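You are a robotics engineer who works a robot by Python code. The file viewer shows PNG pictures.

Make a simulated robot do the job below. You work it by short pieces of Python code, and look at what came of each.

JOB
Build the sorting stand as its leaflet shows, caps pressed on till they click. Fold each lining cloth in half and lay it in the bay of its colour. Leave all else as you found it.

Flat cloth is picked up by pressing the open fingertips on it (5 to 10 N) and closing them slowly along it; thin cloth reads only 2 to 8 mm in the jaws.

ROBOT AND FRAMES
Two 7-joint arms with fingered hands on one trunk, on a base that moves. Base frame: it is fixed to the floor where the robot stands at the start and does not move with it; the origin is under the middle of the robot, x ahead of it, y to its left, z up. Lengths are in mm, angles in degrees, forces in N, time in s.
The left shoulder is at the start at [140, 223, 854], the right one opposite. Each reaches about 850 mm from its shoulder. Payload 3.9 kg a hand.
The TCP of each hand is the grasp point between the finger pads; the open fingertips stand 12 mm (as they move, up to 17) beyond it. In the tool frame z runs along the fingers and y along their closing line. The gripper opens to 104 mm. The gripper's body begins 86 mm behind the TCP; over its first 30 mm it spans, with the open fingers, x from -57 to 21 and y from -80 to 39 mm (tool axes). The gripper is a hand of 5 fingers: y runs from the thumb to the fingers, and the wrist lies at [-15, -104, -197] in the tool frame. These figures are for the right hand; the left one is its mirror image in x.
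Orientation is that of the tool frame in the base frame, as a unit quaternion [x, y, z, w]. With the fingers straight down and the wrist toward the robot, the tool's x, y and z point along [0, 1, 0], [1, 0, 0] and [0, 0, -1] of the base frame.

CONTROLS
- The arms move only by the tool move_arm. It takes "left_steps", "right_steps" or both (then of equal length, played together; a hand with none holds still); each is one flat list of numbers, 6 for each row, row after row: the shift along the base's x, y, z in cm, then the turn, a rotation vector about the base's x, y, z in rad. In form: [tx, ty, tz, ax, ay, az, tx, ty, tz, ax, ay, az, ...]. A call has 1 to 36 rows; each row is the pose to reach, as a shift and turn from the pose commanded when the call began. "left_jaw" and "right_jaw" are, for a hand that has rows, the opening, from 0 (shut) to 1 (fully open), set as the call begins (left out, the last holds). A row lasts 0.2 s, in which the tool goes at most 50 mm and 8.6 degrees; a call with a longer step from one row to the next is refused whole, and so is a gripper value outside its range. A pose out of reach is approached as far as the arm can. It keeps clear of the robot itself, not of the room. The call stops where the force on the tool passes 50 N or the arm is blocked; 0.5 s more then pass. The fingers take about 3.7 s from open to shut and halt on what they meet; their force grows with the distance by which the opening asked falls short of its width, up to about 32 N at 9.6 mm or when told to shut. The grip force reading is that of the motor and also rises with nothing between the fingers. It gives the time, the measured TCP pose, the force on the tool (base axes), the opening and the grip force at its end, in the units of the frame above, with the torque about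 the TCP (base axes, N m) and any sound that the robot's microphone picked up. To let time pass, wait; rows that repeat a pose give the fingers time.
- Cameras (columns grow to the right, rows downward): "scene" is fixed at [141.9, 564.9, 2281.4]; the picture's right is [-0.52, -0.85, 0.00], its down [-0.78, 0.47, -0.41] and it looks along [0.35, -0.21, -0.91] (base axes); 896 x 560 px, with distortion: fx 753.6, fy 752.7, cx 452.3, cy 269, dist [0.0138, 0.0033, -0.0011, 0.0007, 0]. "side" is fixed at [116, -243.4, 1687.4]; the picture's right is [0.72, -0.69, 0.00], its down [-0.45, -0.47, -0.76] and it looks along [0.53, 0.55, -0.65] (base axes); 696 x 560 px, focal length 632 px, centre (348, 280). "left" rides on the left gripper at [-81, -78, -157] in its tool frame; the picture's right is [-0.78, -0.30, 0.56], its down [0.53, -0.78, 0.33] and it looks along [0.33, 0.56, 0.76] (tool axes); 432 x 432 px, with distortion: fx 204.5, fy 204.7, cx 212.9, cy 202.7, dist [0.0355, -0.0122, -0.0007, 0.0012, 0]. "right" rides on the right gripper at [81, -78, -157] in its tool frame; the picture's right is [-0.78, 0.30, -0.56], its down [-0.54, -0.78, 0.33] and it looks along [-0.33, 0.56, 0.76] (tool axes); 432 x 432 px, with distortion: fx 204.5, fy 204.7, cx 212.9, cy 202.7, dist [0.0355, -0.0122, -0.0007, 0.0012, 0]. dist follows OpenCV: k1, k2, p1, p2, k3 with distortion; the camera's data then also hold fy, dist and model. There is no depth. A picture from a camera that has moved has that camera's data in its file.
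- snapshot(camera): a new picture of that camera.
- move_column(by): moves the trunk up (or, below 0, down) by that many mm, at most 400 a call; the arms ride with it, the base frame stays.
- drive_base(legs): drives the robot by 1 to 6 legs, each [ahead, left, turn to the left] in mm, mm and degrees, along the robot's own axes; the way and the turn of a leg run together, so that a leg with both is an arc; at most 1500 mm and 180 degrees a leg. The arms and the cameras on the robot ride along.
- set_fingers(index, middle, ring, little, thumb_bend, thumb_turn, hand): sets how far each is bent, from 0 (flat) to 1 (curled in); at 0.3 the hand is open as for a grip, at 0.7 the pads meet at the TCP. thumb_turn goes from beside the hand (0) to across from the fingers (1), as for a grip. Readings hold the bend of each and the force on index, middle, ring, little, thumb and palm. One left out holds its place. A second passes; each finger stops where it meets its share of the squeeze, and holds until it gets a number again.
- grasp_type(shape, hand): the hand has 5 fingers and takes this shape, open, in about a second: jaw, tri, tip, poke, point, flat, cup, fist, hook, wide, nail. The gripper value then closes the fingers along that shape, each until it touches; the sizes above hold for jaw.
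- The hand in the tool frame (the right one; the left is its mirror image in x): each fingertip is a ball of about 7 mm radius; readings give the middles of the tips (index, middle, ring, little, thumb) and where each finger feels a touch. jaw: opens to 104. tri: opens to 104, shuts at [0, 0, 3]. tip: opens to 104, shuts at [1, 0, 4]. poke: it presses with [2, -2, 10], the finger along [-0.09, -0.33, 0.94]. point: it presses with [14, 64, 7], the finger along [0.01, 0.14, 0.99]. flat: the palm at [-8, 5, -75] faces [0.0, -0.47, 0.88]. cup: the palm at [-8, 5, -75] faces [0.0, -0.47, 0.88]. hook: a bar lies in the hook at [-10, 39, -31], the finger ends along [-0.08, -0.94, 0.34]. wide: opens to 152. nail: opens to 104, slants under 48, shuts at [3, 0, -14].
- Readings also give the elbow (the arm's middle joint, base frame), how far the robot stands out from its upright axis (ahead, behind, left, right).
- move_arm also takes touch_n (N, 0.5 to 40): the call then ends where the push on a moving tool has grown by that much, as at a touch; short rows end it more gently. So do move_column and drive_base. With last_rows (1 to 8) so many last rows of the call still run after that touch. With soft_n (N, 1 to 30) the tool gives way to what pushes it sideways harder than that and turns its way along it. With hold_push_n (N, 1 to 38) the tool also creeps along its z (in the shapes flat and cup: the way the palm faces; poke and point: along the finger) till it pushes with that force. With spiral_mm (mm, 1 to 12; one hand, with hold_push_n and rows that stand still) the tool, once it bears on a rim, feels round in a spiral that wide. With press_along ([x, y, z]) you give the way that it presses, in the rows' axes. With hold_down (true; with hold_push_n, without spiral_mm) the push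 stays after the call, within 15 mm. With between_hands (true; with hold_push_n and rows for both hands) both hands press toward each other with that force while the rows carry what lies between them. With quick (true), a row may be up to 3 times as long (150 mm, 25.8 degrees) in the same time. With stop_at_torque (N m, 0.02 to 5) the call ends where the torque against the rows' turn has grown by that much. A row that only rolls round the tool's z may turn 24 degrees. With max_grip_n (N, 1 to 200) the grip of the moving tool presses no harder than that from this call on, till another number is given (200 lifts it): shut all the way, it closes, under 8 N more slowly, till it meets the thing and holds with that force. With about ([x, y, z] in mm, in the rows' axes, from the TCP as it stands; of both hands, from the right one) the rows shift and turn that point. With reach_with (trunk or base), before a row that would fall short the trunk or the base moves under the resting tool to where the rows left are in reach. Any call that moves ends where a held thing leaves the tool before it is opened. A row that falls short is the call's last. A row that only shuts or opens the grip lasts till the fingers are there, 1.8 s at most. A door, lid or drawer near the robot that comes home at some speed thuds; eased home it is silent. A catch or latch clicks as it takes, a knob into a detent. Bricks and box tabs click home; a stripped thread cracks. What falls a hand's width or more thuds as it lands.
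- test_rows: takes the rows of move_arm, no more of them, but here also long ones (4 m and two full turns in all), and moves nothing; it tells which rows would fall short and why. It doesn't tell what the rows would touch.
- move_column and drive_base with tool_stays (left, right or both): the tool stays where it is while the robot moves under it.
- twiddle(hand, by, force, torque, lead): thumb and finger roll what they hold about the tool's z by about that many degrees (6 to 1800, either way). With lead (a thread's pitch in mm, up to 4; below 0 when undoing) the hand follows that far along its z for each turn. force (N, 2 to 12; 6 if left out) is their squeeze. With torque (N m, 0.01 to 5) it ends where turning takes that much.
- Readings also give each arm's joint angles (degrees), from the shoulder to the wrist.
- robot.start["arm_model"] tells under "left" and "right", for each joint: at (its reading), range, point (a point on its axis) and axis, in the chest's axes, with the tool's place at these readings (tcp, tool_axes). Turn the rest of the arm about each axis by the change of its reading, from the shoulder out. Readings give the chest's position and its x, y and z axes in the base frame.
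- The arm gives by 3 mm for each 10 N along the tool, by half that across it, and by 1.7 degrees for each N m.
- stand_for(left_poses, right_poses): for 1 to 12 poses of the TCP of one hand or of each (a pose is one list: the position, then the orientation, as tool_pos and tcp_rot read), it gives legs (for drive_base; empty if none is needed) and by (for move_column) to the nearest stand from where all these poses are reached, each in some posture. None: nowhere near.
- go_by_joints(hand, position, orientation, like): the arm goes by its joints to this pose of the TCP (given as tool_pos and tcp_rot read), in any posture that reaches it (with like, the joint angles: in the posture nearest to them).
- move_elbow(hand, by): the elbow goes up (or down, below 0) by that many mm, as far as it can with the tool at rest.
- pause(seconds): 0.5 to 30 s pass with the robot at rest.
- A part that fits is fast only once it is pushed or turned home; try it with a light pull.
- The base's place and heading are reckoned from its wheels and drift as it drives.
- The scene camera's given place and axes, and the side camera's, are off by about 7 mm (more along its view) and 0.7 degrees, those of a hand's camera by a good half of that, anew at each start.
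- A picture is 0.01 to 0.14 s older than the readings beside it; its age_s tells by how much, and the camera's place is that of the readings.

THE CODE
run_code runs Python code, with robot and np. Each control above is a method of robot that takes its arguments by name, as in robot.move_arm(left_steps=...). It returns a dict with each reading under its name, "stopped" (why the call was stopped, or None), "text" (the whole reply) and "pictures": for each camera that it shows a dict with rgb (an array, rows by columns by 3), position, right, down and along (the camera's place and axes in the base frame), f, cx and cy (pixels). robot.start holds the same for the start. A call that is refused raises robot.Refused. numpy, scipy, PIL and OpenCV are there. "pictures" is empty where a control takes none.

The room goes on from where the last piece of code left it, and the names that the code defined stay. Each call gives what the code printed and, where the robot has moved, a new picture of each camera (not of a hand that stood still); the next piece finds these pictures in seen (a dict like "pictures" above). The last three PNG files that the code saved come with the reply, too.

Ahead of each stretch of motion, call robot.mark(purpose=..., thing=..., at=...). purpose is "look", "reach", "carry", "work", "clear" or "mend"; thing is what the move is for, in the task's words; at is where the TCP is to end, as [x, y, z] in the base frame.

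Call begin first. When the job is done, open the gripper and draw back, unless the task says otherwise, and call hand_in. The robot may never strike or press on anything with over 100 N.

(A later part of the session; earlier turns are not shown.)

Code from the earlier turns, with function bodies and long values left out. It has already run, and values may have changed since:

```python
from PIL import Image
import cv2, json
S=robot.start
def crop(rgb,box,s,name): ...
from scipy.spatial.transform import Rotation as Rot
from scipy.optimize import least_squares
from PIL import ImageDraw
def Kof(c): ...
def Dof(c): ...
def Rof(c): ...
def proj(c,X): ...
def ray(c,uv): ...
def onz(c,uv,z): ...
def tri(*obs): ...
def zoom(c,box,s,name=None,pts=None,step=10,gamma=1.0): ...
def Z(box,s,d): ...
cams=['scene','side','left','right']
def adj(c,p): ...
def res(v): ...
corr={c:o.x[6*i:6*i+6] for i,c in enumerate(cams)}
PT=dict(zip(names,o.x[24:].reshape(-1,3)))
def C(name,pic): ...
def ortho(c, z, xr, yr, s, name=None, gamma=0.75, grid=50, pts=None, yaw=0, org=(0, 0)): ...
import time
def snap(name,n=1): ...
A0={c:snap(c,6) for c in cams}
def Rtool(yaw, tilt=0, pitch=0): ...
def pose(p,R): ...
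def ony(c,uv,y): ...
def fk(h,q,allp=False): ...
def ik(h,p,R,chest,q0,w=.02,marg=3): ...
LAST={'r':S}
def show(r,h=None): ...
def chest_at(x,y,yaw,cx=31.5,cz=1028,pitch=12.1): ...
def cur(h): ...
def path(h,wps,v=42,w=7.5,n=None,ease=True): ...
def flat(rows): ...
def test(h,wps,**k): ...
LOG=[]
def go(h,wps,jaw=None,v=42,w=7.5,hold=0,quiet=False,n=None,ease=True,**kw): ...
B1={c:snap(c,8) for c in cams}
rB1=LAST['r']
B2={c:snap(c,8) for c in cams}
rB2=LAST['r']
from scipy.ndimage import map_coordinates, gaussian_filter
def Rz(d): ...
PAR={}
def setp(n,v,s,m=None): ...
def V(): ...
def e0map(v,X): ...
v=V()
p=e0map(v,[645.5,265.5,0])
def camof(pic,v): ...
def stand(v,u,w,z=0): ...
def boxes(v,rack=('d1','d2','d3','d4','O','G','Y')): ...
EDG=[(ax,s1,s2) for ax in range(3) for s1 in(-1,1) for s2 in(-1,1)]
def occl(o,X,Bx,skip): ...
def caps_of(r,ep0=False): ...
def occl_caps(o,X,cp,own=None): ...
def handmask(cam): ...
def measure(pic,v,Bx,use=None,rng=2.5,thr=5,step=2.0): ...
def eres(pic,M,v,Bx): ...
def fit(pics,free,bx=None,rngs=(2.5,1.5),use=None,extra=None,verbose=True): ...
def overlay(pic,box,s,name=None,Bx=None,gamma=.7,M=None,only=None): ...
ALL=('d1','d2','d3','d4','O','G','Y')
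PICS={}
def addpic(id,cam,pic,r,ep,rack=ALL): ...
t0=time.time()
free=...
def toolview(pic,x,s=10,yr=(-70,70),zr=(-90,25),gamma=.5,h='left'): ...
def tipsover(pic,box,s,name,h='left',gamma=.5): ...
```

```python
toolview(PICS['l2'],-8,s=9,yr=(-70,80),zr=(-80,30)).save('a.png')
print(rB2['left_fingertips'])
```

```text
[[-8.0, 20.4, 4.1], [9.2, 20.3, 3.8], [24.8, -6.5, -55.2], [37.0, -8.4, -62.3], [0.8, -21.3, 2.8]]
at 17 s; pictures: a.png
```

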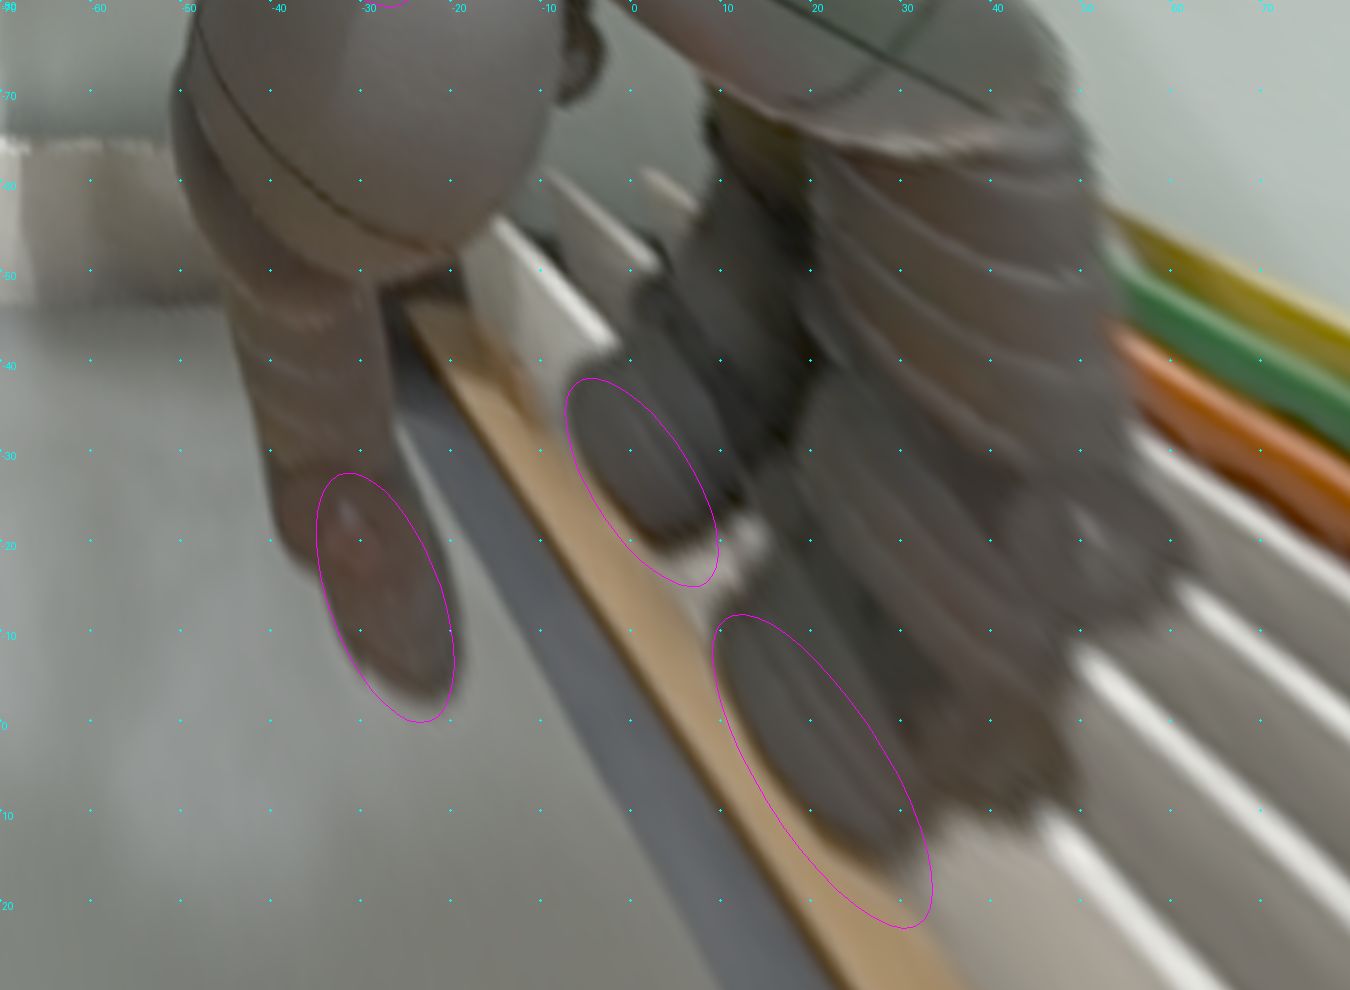

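```python
PAR['pitch'][1][:]=[292,166];PAR['pitch'][2][:]=.15; PAR['div'][1][:]=[280,6,40];PAR['div'][2][:]=[.2,.3,1]; PAR['fro'][1][:]=[154,6];PAR['fro'][2][:]=[.2,.3]
PAR['lab'][1][:]=[60,25,65];PAR['lab'][2][:]=.2
v=V(); q=v['r_d4']; g=np.array([q[0],q[1],0])+Rz(q[2])@[-28,0,0]; print(g)
Rd=Rtool(-93.96,20)
wp=[((740,150,895),Rd),((g[0],g[1],858),Rd)]
test('left',wp)
robot.mark(purpose='reach',thing='divider',at=[float(g[0]),float(g[1]),824])
r=go('left',wp,jaw=0.145); print(r['left_fingertips'])
def grab(id,cams_,rack,n=4,ep=1):
    return [addpic(id+c[:2],c,snap(c,n),LAST['r'],ep,rack) for c in cams_]
ps=grab('a',['left'],ALL)
overlay(ps[0],(120,20,432,432),3.5,'a.png')
```

```text
[742.63  83.47   0.  ]
7 rows: every row is in reach
left fingertips at the last pose, as now bent (base frame): [[736.0, 64.0, 851.0], [751.0, 63.0, 857.0], [748.0, 91.0, 918.0], [757.0, 91.0, 929.0], [745.0, 105.0, 855.0]]
t 18.7 stopped None base [199.4, 306.5, -15.6] chest [227.7, 297.3, 1029.9]
left p [742.5, 83.3, 857.9] F [-0.1, -0.2, 0.1] M [0.05, -0.01, 0.01] w 13.8 g 0.1 ff [0.0, 0.0, 0.0, 0.0, 0.0, 0.1]
    q [110.4, 16.8, -96.9, 87.1, 84.0, -46.7, -9.2] el [649.0, 492.0, 1068.0]
    left joints allow a turn about the tool's z of : [90.0, -170.0]
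[[-7.6, 15.3, 4.2], [9.3, 14.1, 4.1], [24.8, -6.5, -55.2], [36.5, -8.2, -62.2], [-0.1, -15.7, 2.7]]
at 19 s; pictures: scene, left, side, a.png
```

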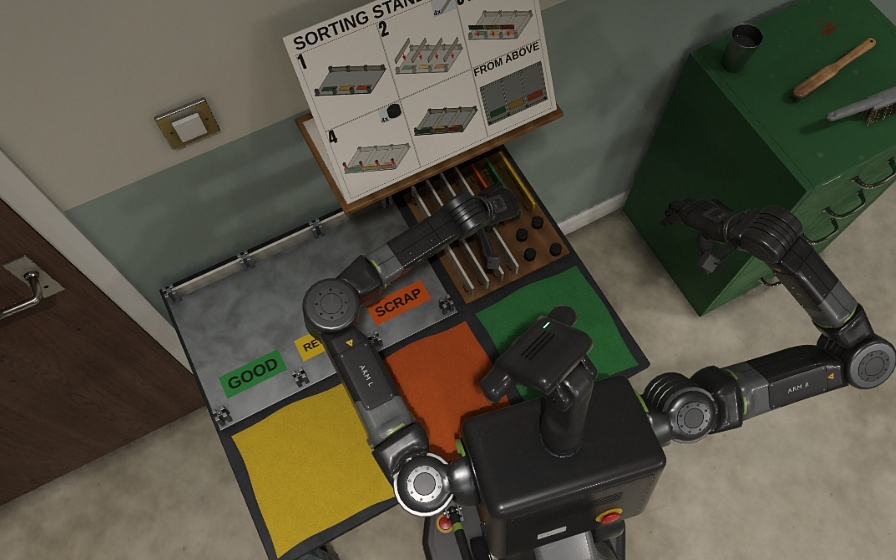

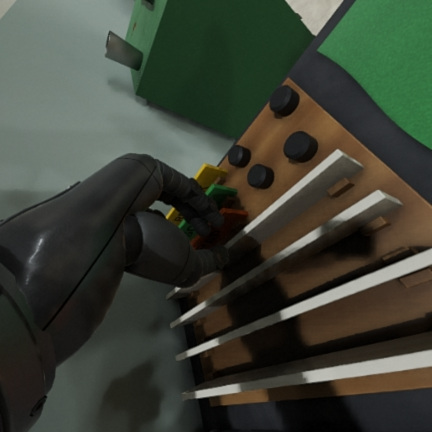

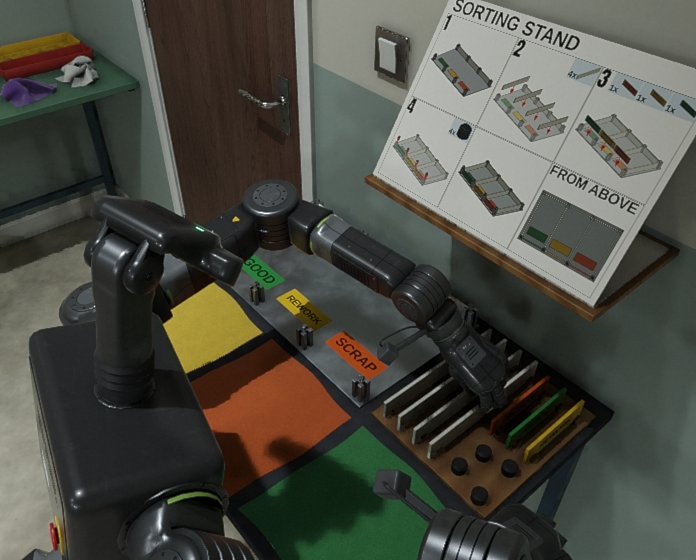

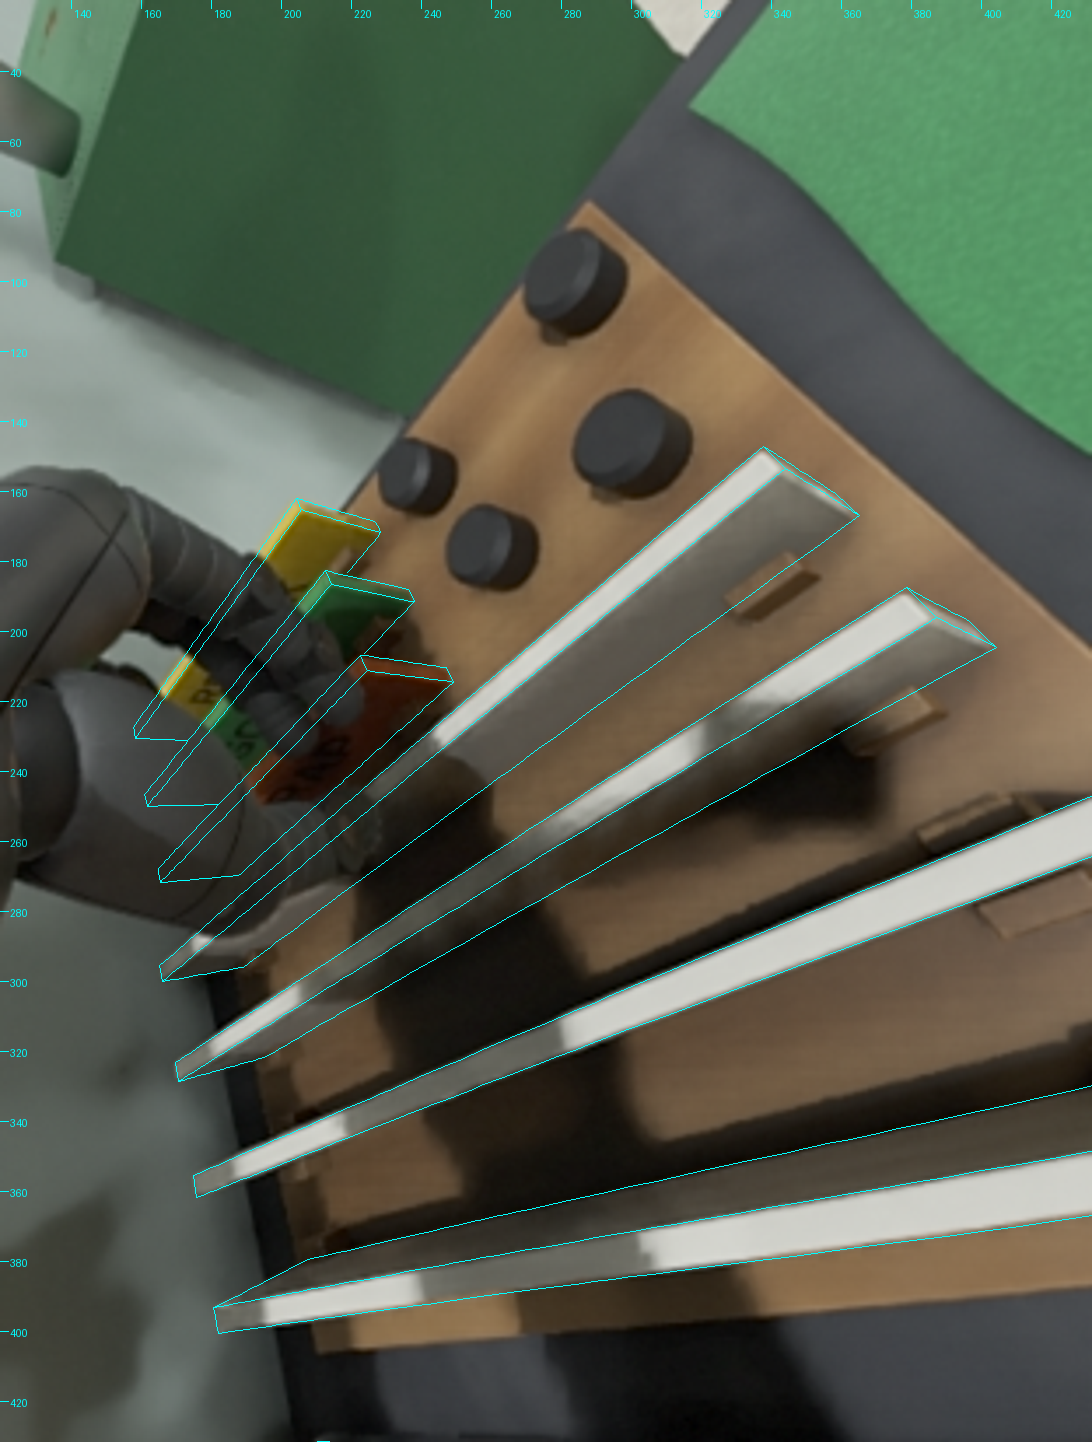

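```python
r=go('left',[((g[0],g[1]-.3,824),Rd)],v=12,touch_n=4)
if r['stopped'] is None:
    r=go('left',[(cur('left')[0],None)],jaw=0,hold=3); print(r['left_fingertips'],r['text'])
```

```text
t 20.4 stopped None base [199.4, 306.5, -15.6] chest [227.9, 297.0, 1029.9]
left p [742.9, 83.0, 823.9] F [-0.2, 0.0, -0.1] M [0.01, -0.04, 0.01] w 13.8 g 0.1 ff [0.0, 0.0, 0.1, 0.1, 0.0, 0.1]
    q [107.0, 16.7, -98.2, 87.0, 80.6, -44.2, -8.8] el [651.0, 491.0, 1048.0]
    left joints allow a turn about the tool's z of : [90.0, -170.0]
t 23.0 stopped None base [199.4, 306.5, -15.6] chest [227.8, 296.7, 1029.9]
left p [742.8, 83.5, 824.0] F [-0.1, -2.6, -0.3] M [-0.08, -0.08, 0.05] w 0.0 g 31.5 ff [17.5, 15.9, 0.0, 0.0, 31.0, 0.0]
    q [107.0, 16.9, -98.2, 87.3, 80.4, -44.1, -8.7] el [651.0, 492.0, 1048.0]
    left_mean force : [-0.41, -0.67, -0.02]
    left_touch : [[-8.8, 3.3, 3.9], [8.8, 2.4, 2.9], None, None, [0.4, -3.6, 3.6]]
    right_mean force : [-0.17, -0.38, -0.2]
    left joints allow a turn about the tool's z of : [90.0, -170.0]
[[-9.4, 6.5, 5.3], [8.0, 7.4, 2.6], [25.1, -4.6, -65.9], [37.3, -5.2, -69.8], [-0.3, -7.7, 1.7]] time: 23.0
left_tool_pos: [742.8, 83.5, 824.0]
left_tcp_rot: [0.984, -0.036, 0.174, 0.006]
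left_contact_force: [-0.1, -2.6, -0.3]
left_mean force: [-0.41, -0.67, -0.02]
left_moment: [-0.08, -0.08, 0.05]
left_width: 0.0
left_grip_force: 31.5
left_shape: tri
left_bend: [0.69, 0.7, 1.0, 1.0, 0.69, 1.0]
left_finger forces: [17.5, 15.9, 0.0, 0.0, 31.0, 0.0]
left_fingertips: [[-9.4, 6.5, 5.3], [8.0, 7.4, 2.6], [25.1, -4.6, -65.9], [37.3, -5.2, -69.8], [-0.3, -7.7, 1.7]]
left_touch: [[-8.8, 3.3, 3.9], [8.8, 2.4, 2.9], -, -, [0.4, -3.6, 3.6]]
left_joint angles: [107.0, 16.9, -98.2, 87.3, 80.4, -44.1, -8.7]
left_elbow: [651.0, 492.0, 1048.0]
right_tool_pos: [439.6, -138.4, 1014.8]
right_tcp_rot: [0.709, 0.705, 0.0, -0.002]
right_contact_force: [-0.3, -0.3, -0.2]
right_mean force: [-0.17, -0.38, -0.2]
right_moment: [0.06, -0.05, 0.03]
right_width: 103.7
right_grip_force: 0.1
right_shape: jaw
right_bend: [0.3, 0.3, 0.3, 0.3, 0.3, 0.97]
right_finger forces: [0.0, 0.1, 0.0, 0.0, 0.0, 0.0]
right_fingertips: [[6.4, 57.9, 3.1], [-10.9, 59.1, 3.5], [-27.4, 58.6, 0.0], [-42.8, 57.3, -19.3], [-0.2, -59.3, 2.5]]
right_joint angles: [137.2, 93.2, -79.7, 126.0, -76.6, 92.8, -158.4]
right_elbow: [115.0, -242.0, 1026.0]
left joints allow a turn about the tool's z of: [90.0, -170.0]
trunk travel left (down, up): [-150.0, 241.0]
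robot x, y, heading: [199.4, 306.5, -15.6]
stands out: [620.0, 430.0, 360.0, 620.0]
chest position: [227.8, 296.7, 1029.9]
chest axes: [[0.9426, -0.262, -0.207], [0.2682, 0.9634, 0.0021], [0.1989, -0.0575, 0.9783]]
at 23 s; pictures: scene, left, side
```

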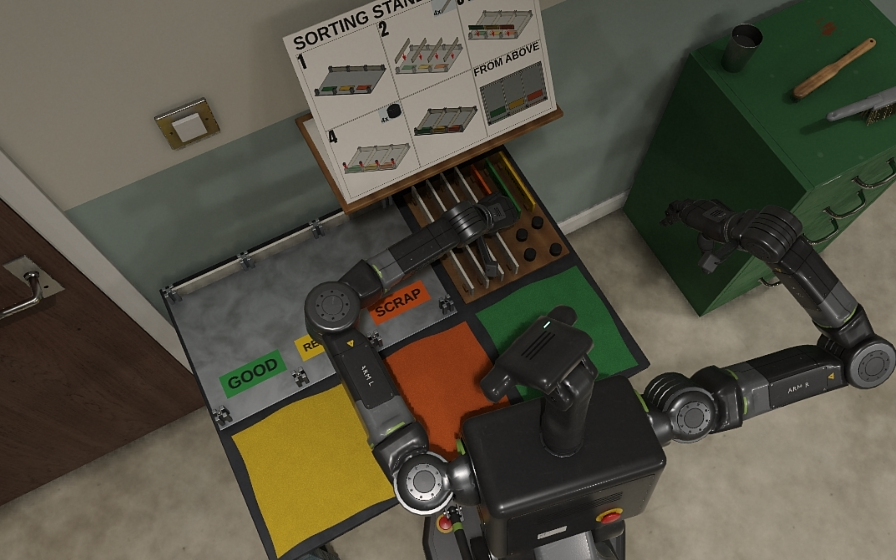

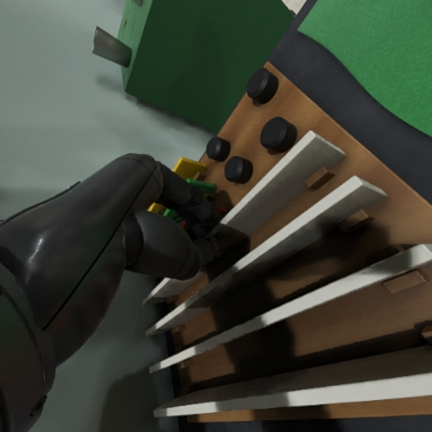

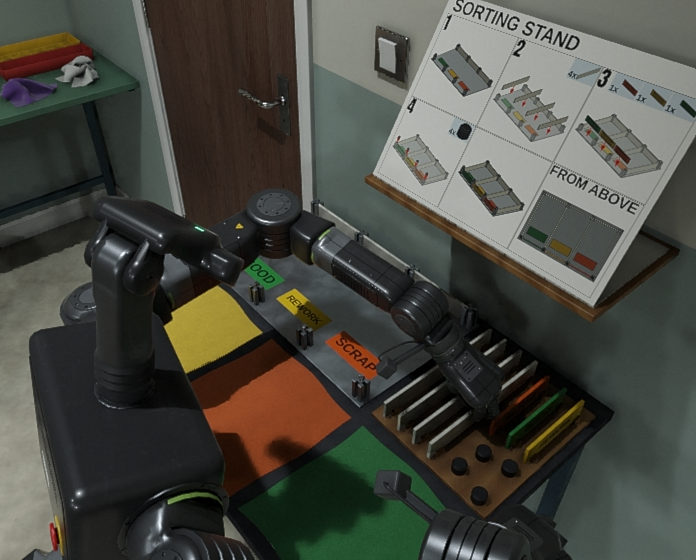

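```python
def Tof(r,h='left'): return np.array(r[h+'_tool_pos'],float),Rot.from_quat(r[h+'_tcp_rot']).as_matrix()
def Tpic(pic,h='left'):
    # tool pose; the hand camera's axes give the rotation with finer digits
    return Tof(pic['r'],h)
HELD={}
def start_held(k,r):
    v=V(); cc,R,hh=boxes(v)[k]; p,Rt=Tof(r)
    HELD.update(k=k,c=Rt.T@(cc-p),R=Rt.T@R,h=hh); setp('held',np.zeros(6),[2,2,2,.05,.05,.05])
def heldbox(v,r):
    p,Rt=Tof(r); d=v['held']
    Rl=HELD['R']@Rot.from_rotvec(d[3:]).as_matrix(); cl=HELD['c']+HELD['R']@d[:3]
    return p+Rt@cl,Rt@Rl,HELD['h']
def bxh(v,pic):
    Bx=boxes(v,pic['rack']); Bx['held']=heldbox(v,pic['r']); return Bx
def held_report(r=None):
    v=V(); c,R,h=heldbox(v,r or LAST['r']); Rs=Rz(v['st'][2]); o=stand(v,0,0,0)
    e=Rot.from_matrix(Rs.T@R).as_euler('ZYX',degrees=True)
    print('held centre (stand)',Rs.T@(c-o),'yaw,pitch,roll',e)
    for s_ in(-1,1): print('   bottom end',Rs.T@(c+R@[s_*h[0],0,-h[2]]-o))
start_held('d4',LAST['r'])
robot.mark(purpose='carry',thing='divider',at=[762,253,824])
p,R=cur('left'); r=go('left',[(p+[0,0,60],Rd)],v=20)
RACK=('d1','d2','d3','O','G','Y')
ps=grab('b',['left','side','scene','right'],RACK)
overlay(ps[0],(120,20,432,432),3,'a.png',Bx=bxh(V(),ps[0]),only=lambda n:n=='held')
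overlay(ps[1],(370,290,600,480),5,'b.png',Bx=bxh(V(),ps[1]),only=lambda n:n=='held')
overlay(ps[2],(400,130,580,310),6,'c.png',Bx=bxh(V(),ps[2]),only=lambda n:n=='held')
```

```text
t 24.3 stopped None base [199.4, 306.5, -15.6] chest [227.5, 297.2, 1030.3]
left p [742.8, 84.3, 884.3] F [-0.1, -0.1, -1.0] M [0.01, -0.02, 0.01] w 0.0 g 32.4 ff [15.8, 15.7, 0.0, 0.0, 31.5, 0.0]
    q [112.4, 16.9, -95.1, 86.3, 87.4, -49.0, -11.6] el [647.0, 493.0, 1080.0]
    left_touch : [[-8.9, 1.9, 3.6], [8.0, 2.7, 3.6], None, None, [0.0, -3.6, 3.0]]
    left joints allow a turn about the tool's z of : [90.0, -160.0]
at 24 s; pictures: scene, left, side, a.png, b.png, c.png
```

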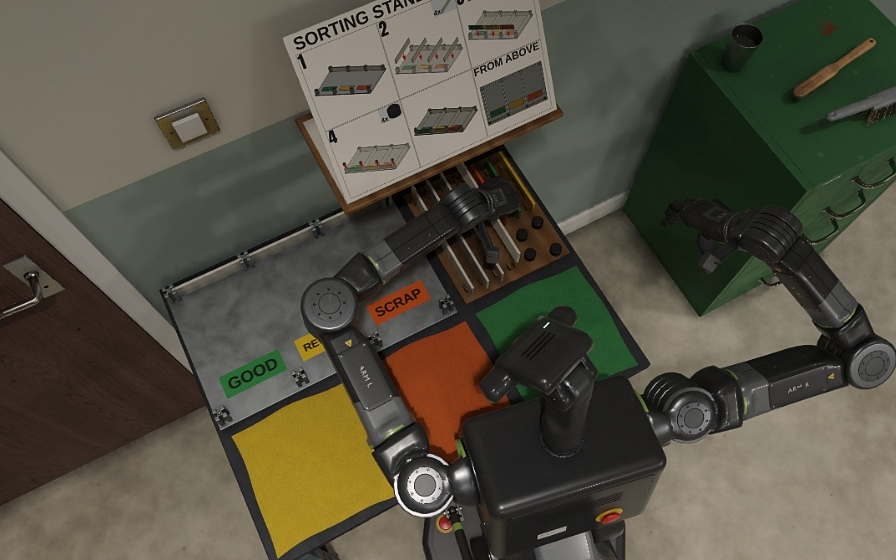

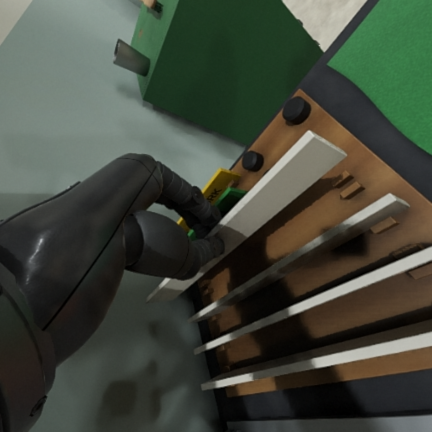

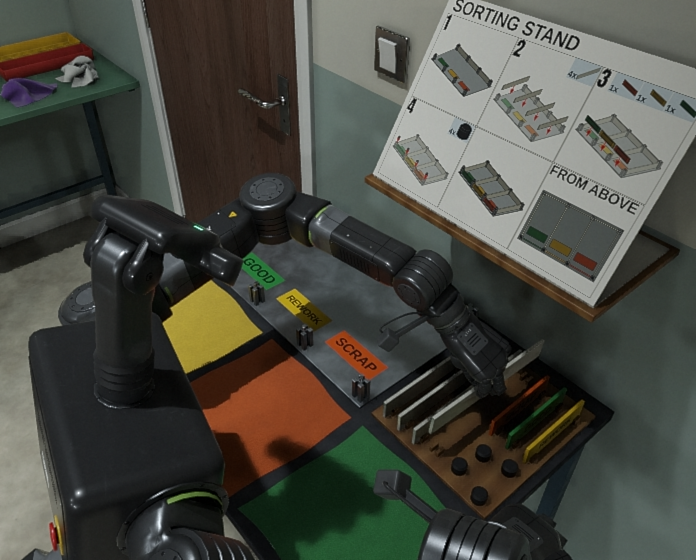

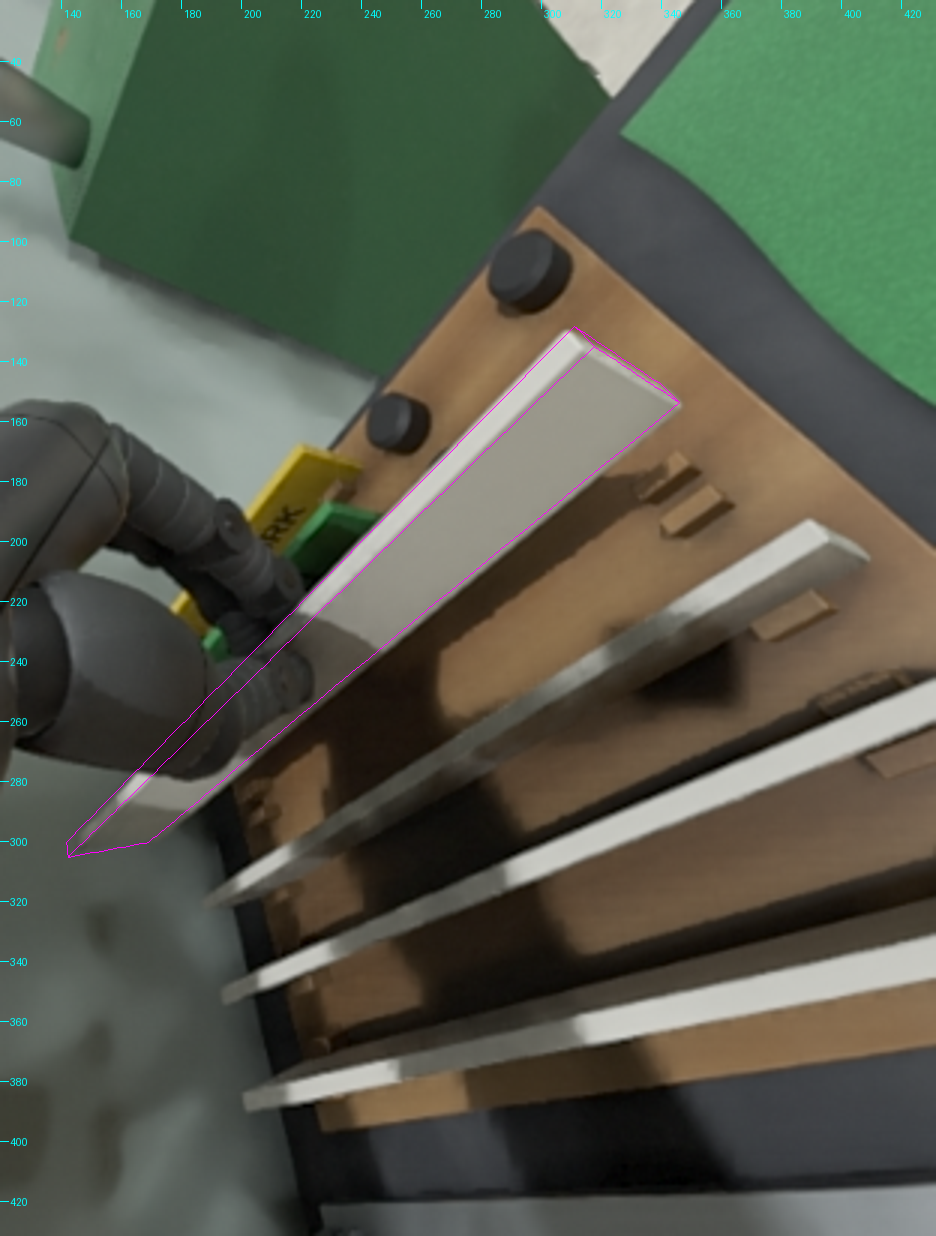

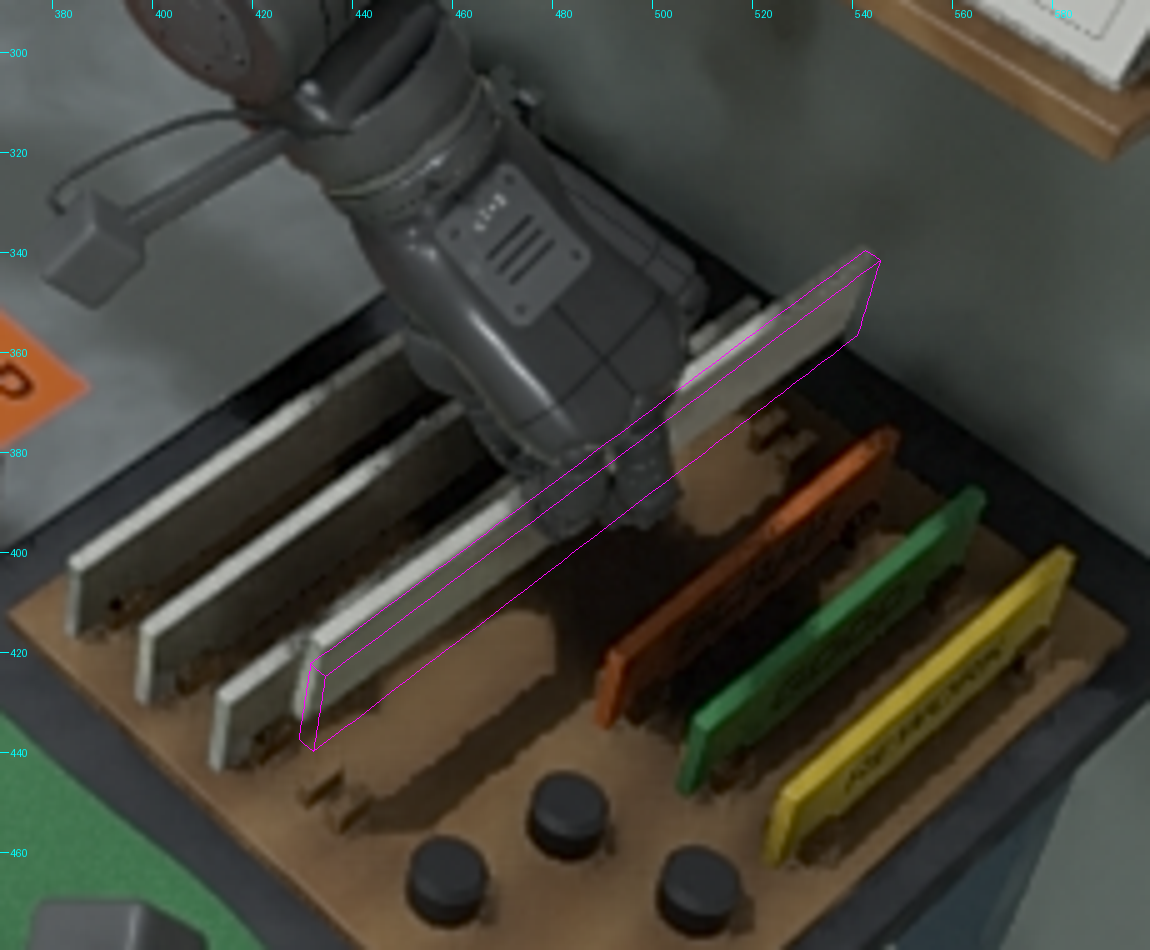

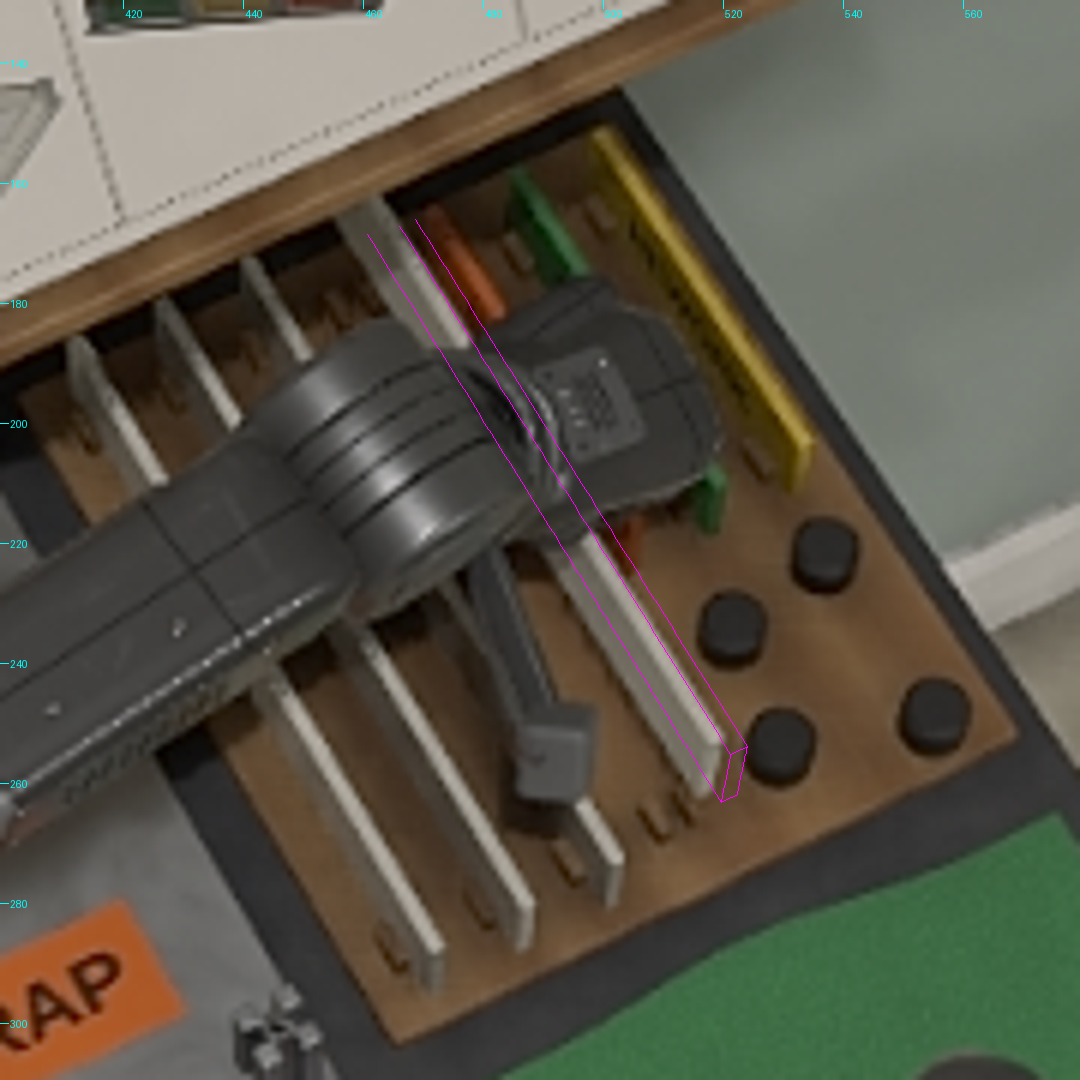

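```python
def grab(id,cams_,rack,n=4):
    return [addpic(id+c[:2],c,snap(c,n),LAST['r'],0 if c in('scene','side') else 1,rack) for c in cams_]
for p_ in ps:
    if p_['cam'] in('scene','side'): p_['ep']=0
t0=time.time()
st_free=['e0','cam_scene','cam_side','cam_left','cam_right','st','pitch','post','lab','div','fro','zr']+['r_'+k for k in ALL]
pl=[PICS[k] for k in('sc1','sd1','sd2','l0','l1','l2','r2','ale')]
Ms=fit(pl,st_free+['n_'+p_['id'] for p_ in pl if 'n_'+p_['id'] in PAR],rngs=(1.3,)); print(time.time()-t0)
for p_ in ps: p_['bk']='b'
Ms=fit(ps,['held','n_ble','n_bri'],bx=bxh,rngs=(2.5,1.5),use=lambda n:n in('held','d1','d2','d3','O','G','Y')); held_report()
overlay(ps[0],(120,100,370,330),5,'a.png',Bx=bxh(V(),ps[0]),only=lambda n:n=='held')
overlay(ps[1],(400,320,560,460),7,'b.png',Bx=bxh(V(),ps[1]),only=lambda n:n=='held')
```

```text
sc1 1649 med|e| 0.11; sd1 1656 med|e| 0.10; sd2 1364 med|e| 0.10; l0 1169 med|e| 0.11; l1 486 med|e| 0.22; l2 1005 med|e| 0.16; r2 826 med|e| 0.21; ale 511 med|e| 0.17; 
e0 [-6.4  -3.46 -0.33] +- [0.72 0.67 0.06]
cam_scene [-3.32 -3.21  3.5   0.1  -0.38 -0.42] +- [2.06 2.44 1.76 0.09 0.07 0.1 ]
cam_side [-0.17 -3.62 -5.17  0.27 -0.57  0.2 ] +- [1.49 1.5  1.16 0.04 0.09 0.08]
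cam_left [ 0.81  4.06  6.82  0.25 -0.23 -0.08] +- [1.05 0.59 1.27 0.08 0.05 0.07]
cam_right [ 6.26 -0.7   0.14 -0.16  0.42 -0.23] +- [1.32 1.13 1.59 0.11 0.13 0.13]
st [644.04 261.37  -3.92 789.05] +- [0.64 0.67 0.09 1.52]
pitch [292.01 165.93] +- [0.13 0.11]
post [11.67  3.84 42.54] +- [0.05 0.06 0.18]
lab [59.91 25.   65.01] +- [0.1  0.06 0.07]
div [280.03   6.16  38.95] +- [0.18 0.05 0.13]
fro [154.     6.05] +- [0.19 0.07]
zr [791.38] +- [1.51]
r_d1 [778.45 189.05  -3.96  -0.23] +- [0.66 0.71 0.1  0.16]
r_d2 [775.85 153.18  -3.94  -0.49] +- [0.66 0.71 0.1  0.22]
r_d3 [773.41 117.24  -3.94  -0.16] +- [0.66 0.71 0.1  0.2 ]
r_d4 [770.99  81.34  -3.94  -0.12] +- [0.67 0.71 0.1  0.23]
r_O [818.45  41.99  -3.96  -0.09] +- [0.73 0.74 0.13 0.36]
r_G [816.26   6.09  -3.92  -0.26] +- [0.74 0.75 0.13 0.32]
r_Y [813.73 -29.8   -3.91  -0.18] +- [0.76 0.75 0.12 0.25]
n_l0 [-0.19  0.19 -0.14  0.02  0.01 -0.  ] +- [0.37 0.39 0.35 0.05 0.06 0.05]
n_l1 [-0.02 -0.03  0.25 -0.    0.02  0.04] +- [0.36 0.38 0.37 0.06 0.05 0.06]
n_l2 [ 0.17  0.07  0.04  0.   -0.05 -0.07] +- [0.31 0.33 0.29 0.05 0.05 0.05]
n_r2 [ 0.11 -0.01  0.   -0.01  0.04 -0.02] +- [0.4  0.4  0.4  0.07 0.07 0.07]
n_ale [ 0.04 -0.15 -0.02 -0.    0.    0.02] +- [0.3  0.32 0.3  0.05 0.06 0.06]
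21.502851724624634
ble 552 med|e| 0.17; bsi 652 med|e| 0.11; bsc 198 med|e| 0.12; bri 528 med|e| 0.22; 
held [-0.05  0.75 -0.71  0.04  0.03 -0.01] +- [0.13 0.14 0.29 0.   0.   0.  ]
n_ble [ 0.09 -0.19 -0.2   0.    0.   -0.01] +- [0.23 0.18 0.14 0.04 0.05 0.04]
n_bri [ 0.14 -0.02 -0.05 -0.02  0.03 -0.04] +- [0.33 0.32 0.32 0.04 0.04 0.05]
held centre (stand) [ 138.42 -169.22   81.92] yaw,pitch,roll [-0.61  1.65  2.42]
   bottom end [  -1.93 -166.91   66.58]
   bottom end [ 277.68 -169.88   58.53]
at 24 s; pictures: a.png, b.png
```

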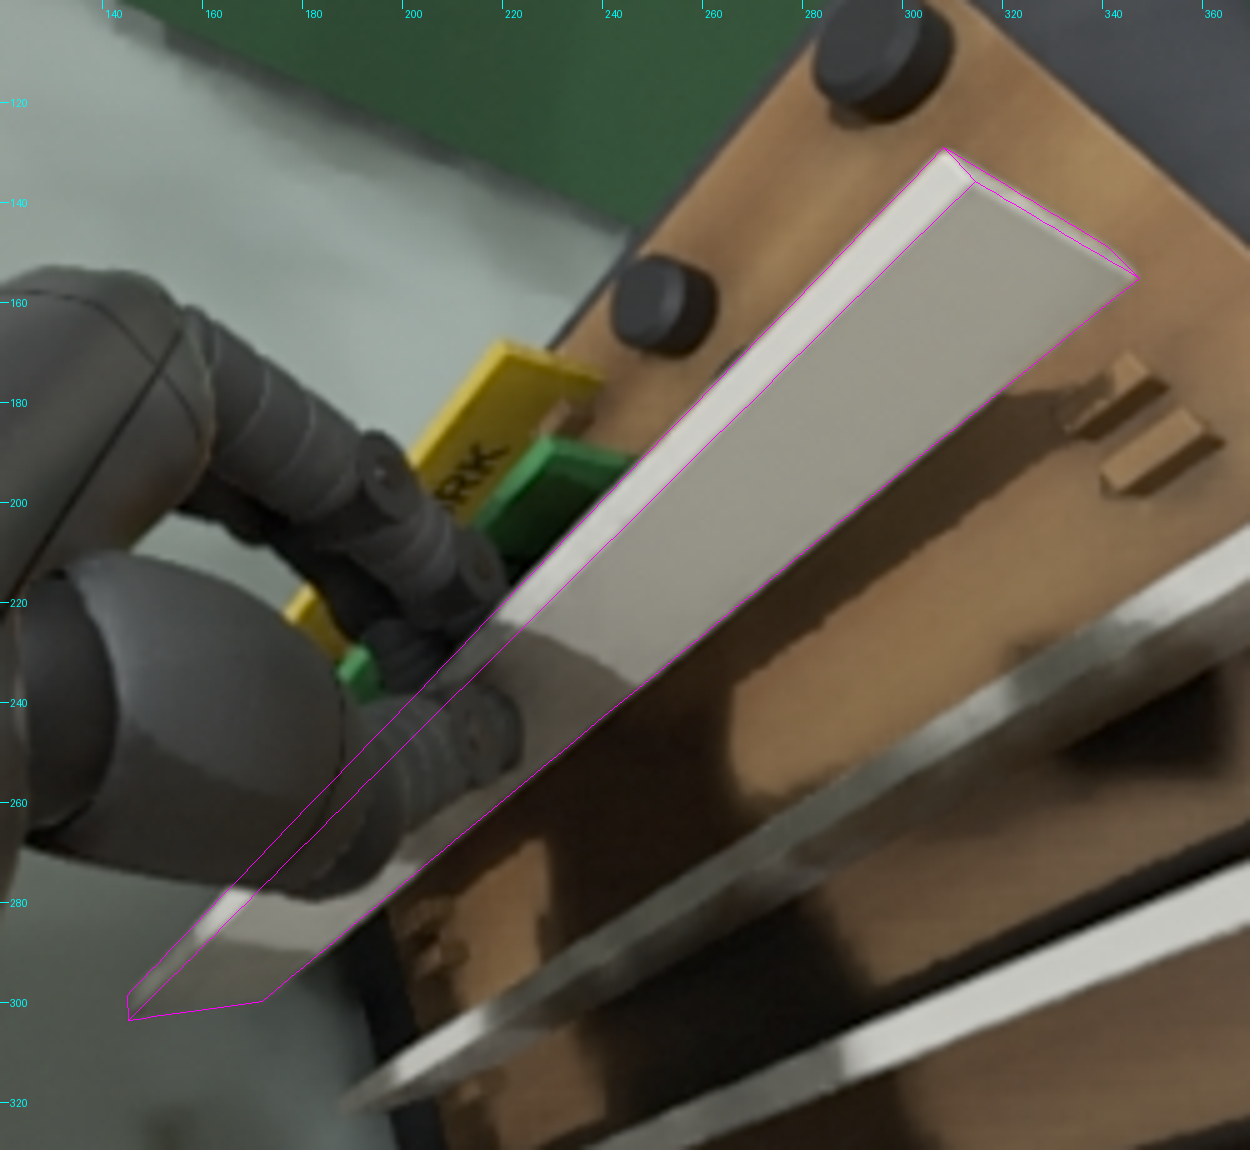

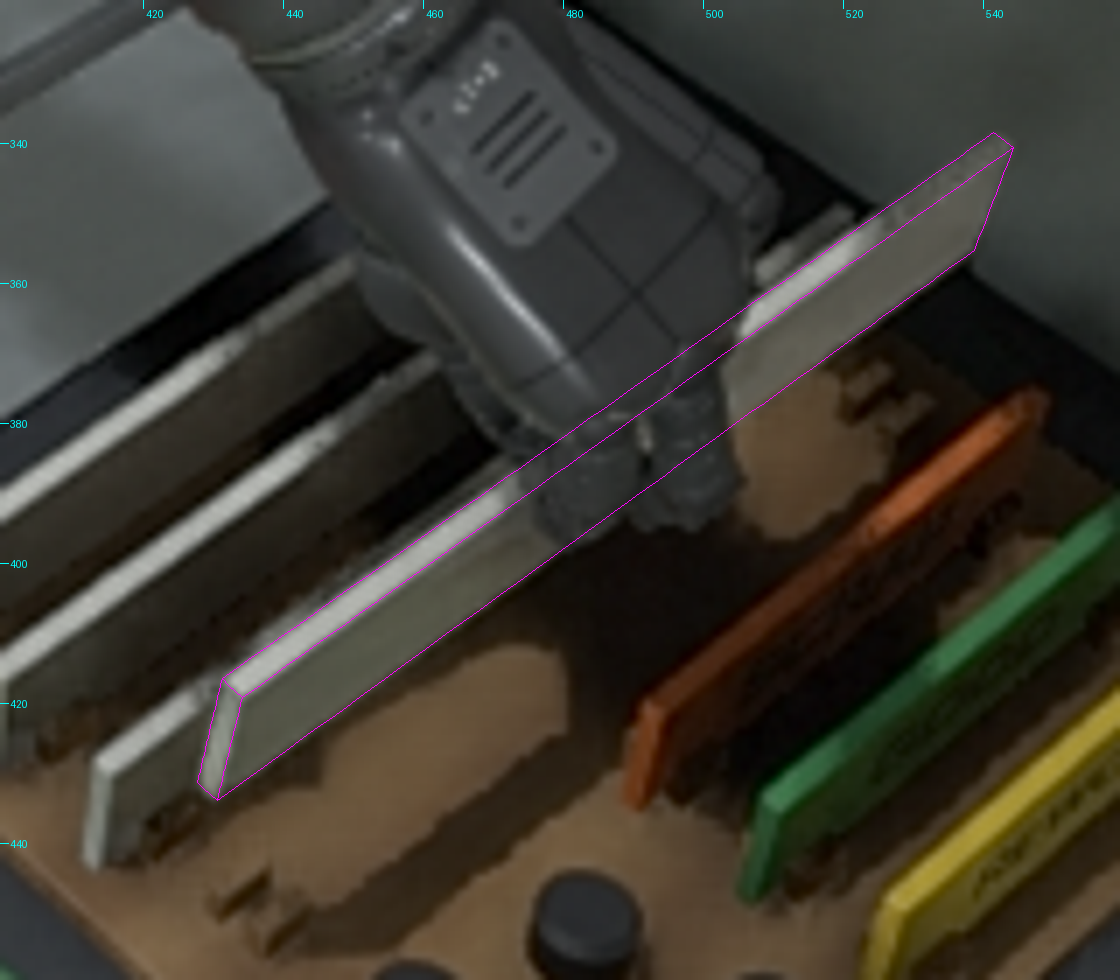

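```python
_m=[Rot.from_quat(r_['left_tcp_rot']).inv()*Rot.from_matrix(Rof(r_['pictures']['left']).T) for r_ in LOG+[S] if 'left' in r_['pictures']]
MNT={'left':Rot.concatenate(_m).mean()}; print([round(np.degrees((m*MNT['left'].inv()).magnitude()),2) for m in _m])
def Tof(r,h='left'):
    p=np.array(r[h+'_tool_pos'],float)
    if h in MNT and h in r.get('pictures',{}): return p,(Rot.from_matrix(Rof(r['pictures'][h]).T)*MNT[h].inv()).as_matrix()
    return p,Rot.from_quat(r[h+'_tcp_rot']).as_matrix()
def cur(h):
    p,R=Tof(LAST['r'],h); return p,Rot.from_matrix(R)
def tool_for(u,w,zb,yaw=0,pitch=0):
    # tool pose that puts the held part's centre at stand (u,w) with its bottom zb over the plate
    v=V(); d=v['held']; Rl=HELD['R']@Rot.from_rotvec(d[3:]).as_matrix(); cl=HELD['c']+HELD['R']@d[:3]
    Rw=Rz(v['st'][2]+yaw)@Rot.from_euler('y',pitch,degrees=True).as_matrix(); Rt=Rw@Rl.T
    return stand(v,u,w,zb+HELD['h'][2])-Rt@cl,Rot.from_matrix(Rt)
pT,RT=tool_for(146,0,55); print(pT,RT.as_matrix()[:,2])
p,R=cur('left')
wp=[((p+pT)/2+[0,0,8],RT),(pT,RT)]
r=go('left',wp,v=35)
def look(id,rack,cams_=('left','side','scene'),placed=None):
    ps=grab(id,cams_,rack)
    for p_ in ps: p_['bk']=id
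    PAR['held'][1]=PAR['held'][0].copy(); PAR['held'][2]=np.array([1,1,1,.03,.03,.03])
    fit(ps,['held','n_'+id+'le'],bx=bxh,rngs=(2.5,1.4)); held_report(); return ps
ps=look('c',RACK)
overlay(ps[0],(120,90,400,350),5,'a.png',Bx=bxh(V(),ps[0]))
overlay(ps[1],(330,270,500,420),7,'b.png',Bx=bxh(V(),ps[1]))
```

```text
[np.float64(0.0)]
[761.58 252.87 876.  ] [ 0.37 -0.06 -0.93]
t 26.0 stopped None base [199.4, 306.5, -15.6] chest [228.0, 298.0, 1029.4]
left p [761.6, 253.2, 875.5] F [-0.2, 0.0, -1.1] M [-0.02, -0.04, 0.01] w 0.0 g 32.4 ff [16.6, 14.3, 0.0, 0.0, 30.9, 0.1]
    q [111.0, 46.9, -94.6, 106.7, 90.2, -46.1, -22.7] el [612.0, 658.0, 1057.9]
    left_touch : [[-8.8, 2.3, 3.4], [10.0, 2.2, 2.4], None, None, [0.6, -4.3, 3.4]]
    left joints allow a turn about the tool's z of : [160.0, -170.0]
cle 935 med|e| 0.18; csi 1203 med|e| 0.12; csc 1121 med|e| 0.12; 
held [ 0.39  1.59 -0.52  0.05  0.03  0.01] +- [0.1  0.14 0.25 0.   0.   0.  ]
n_cle [ 0.19  0.07 -0.53  0.04  0.02 -0.02] +- [0.17 0.13 0.11 0.03 0.04 0.03]
held centre (stand) [146.38   1.16  73.98] yaw,pitch,roll [ 1.12 -0.01 -0.03]
   bottom end [ 6.54 -1.58 54.55]
   bottom end [286.23   3.88  54.62]
at 26 s; pictures: scene, left, side, a.png, b.png
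```

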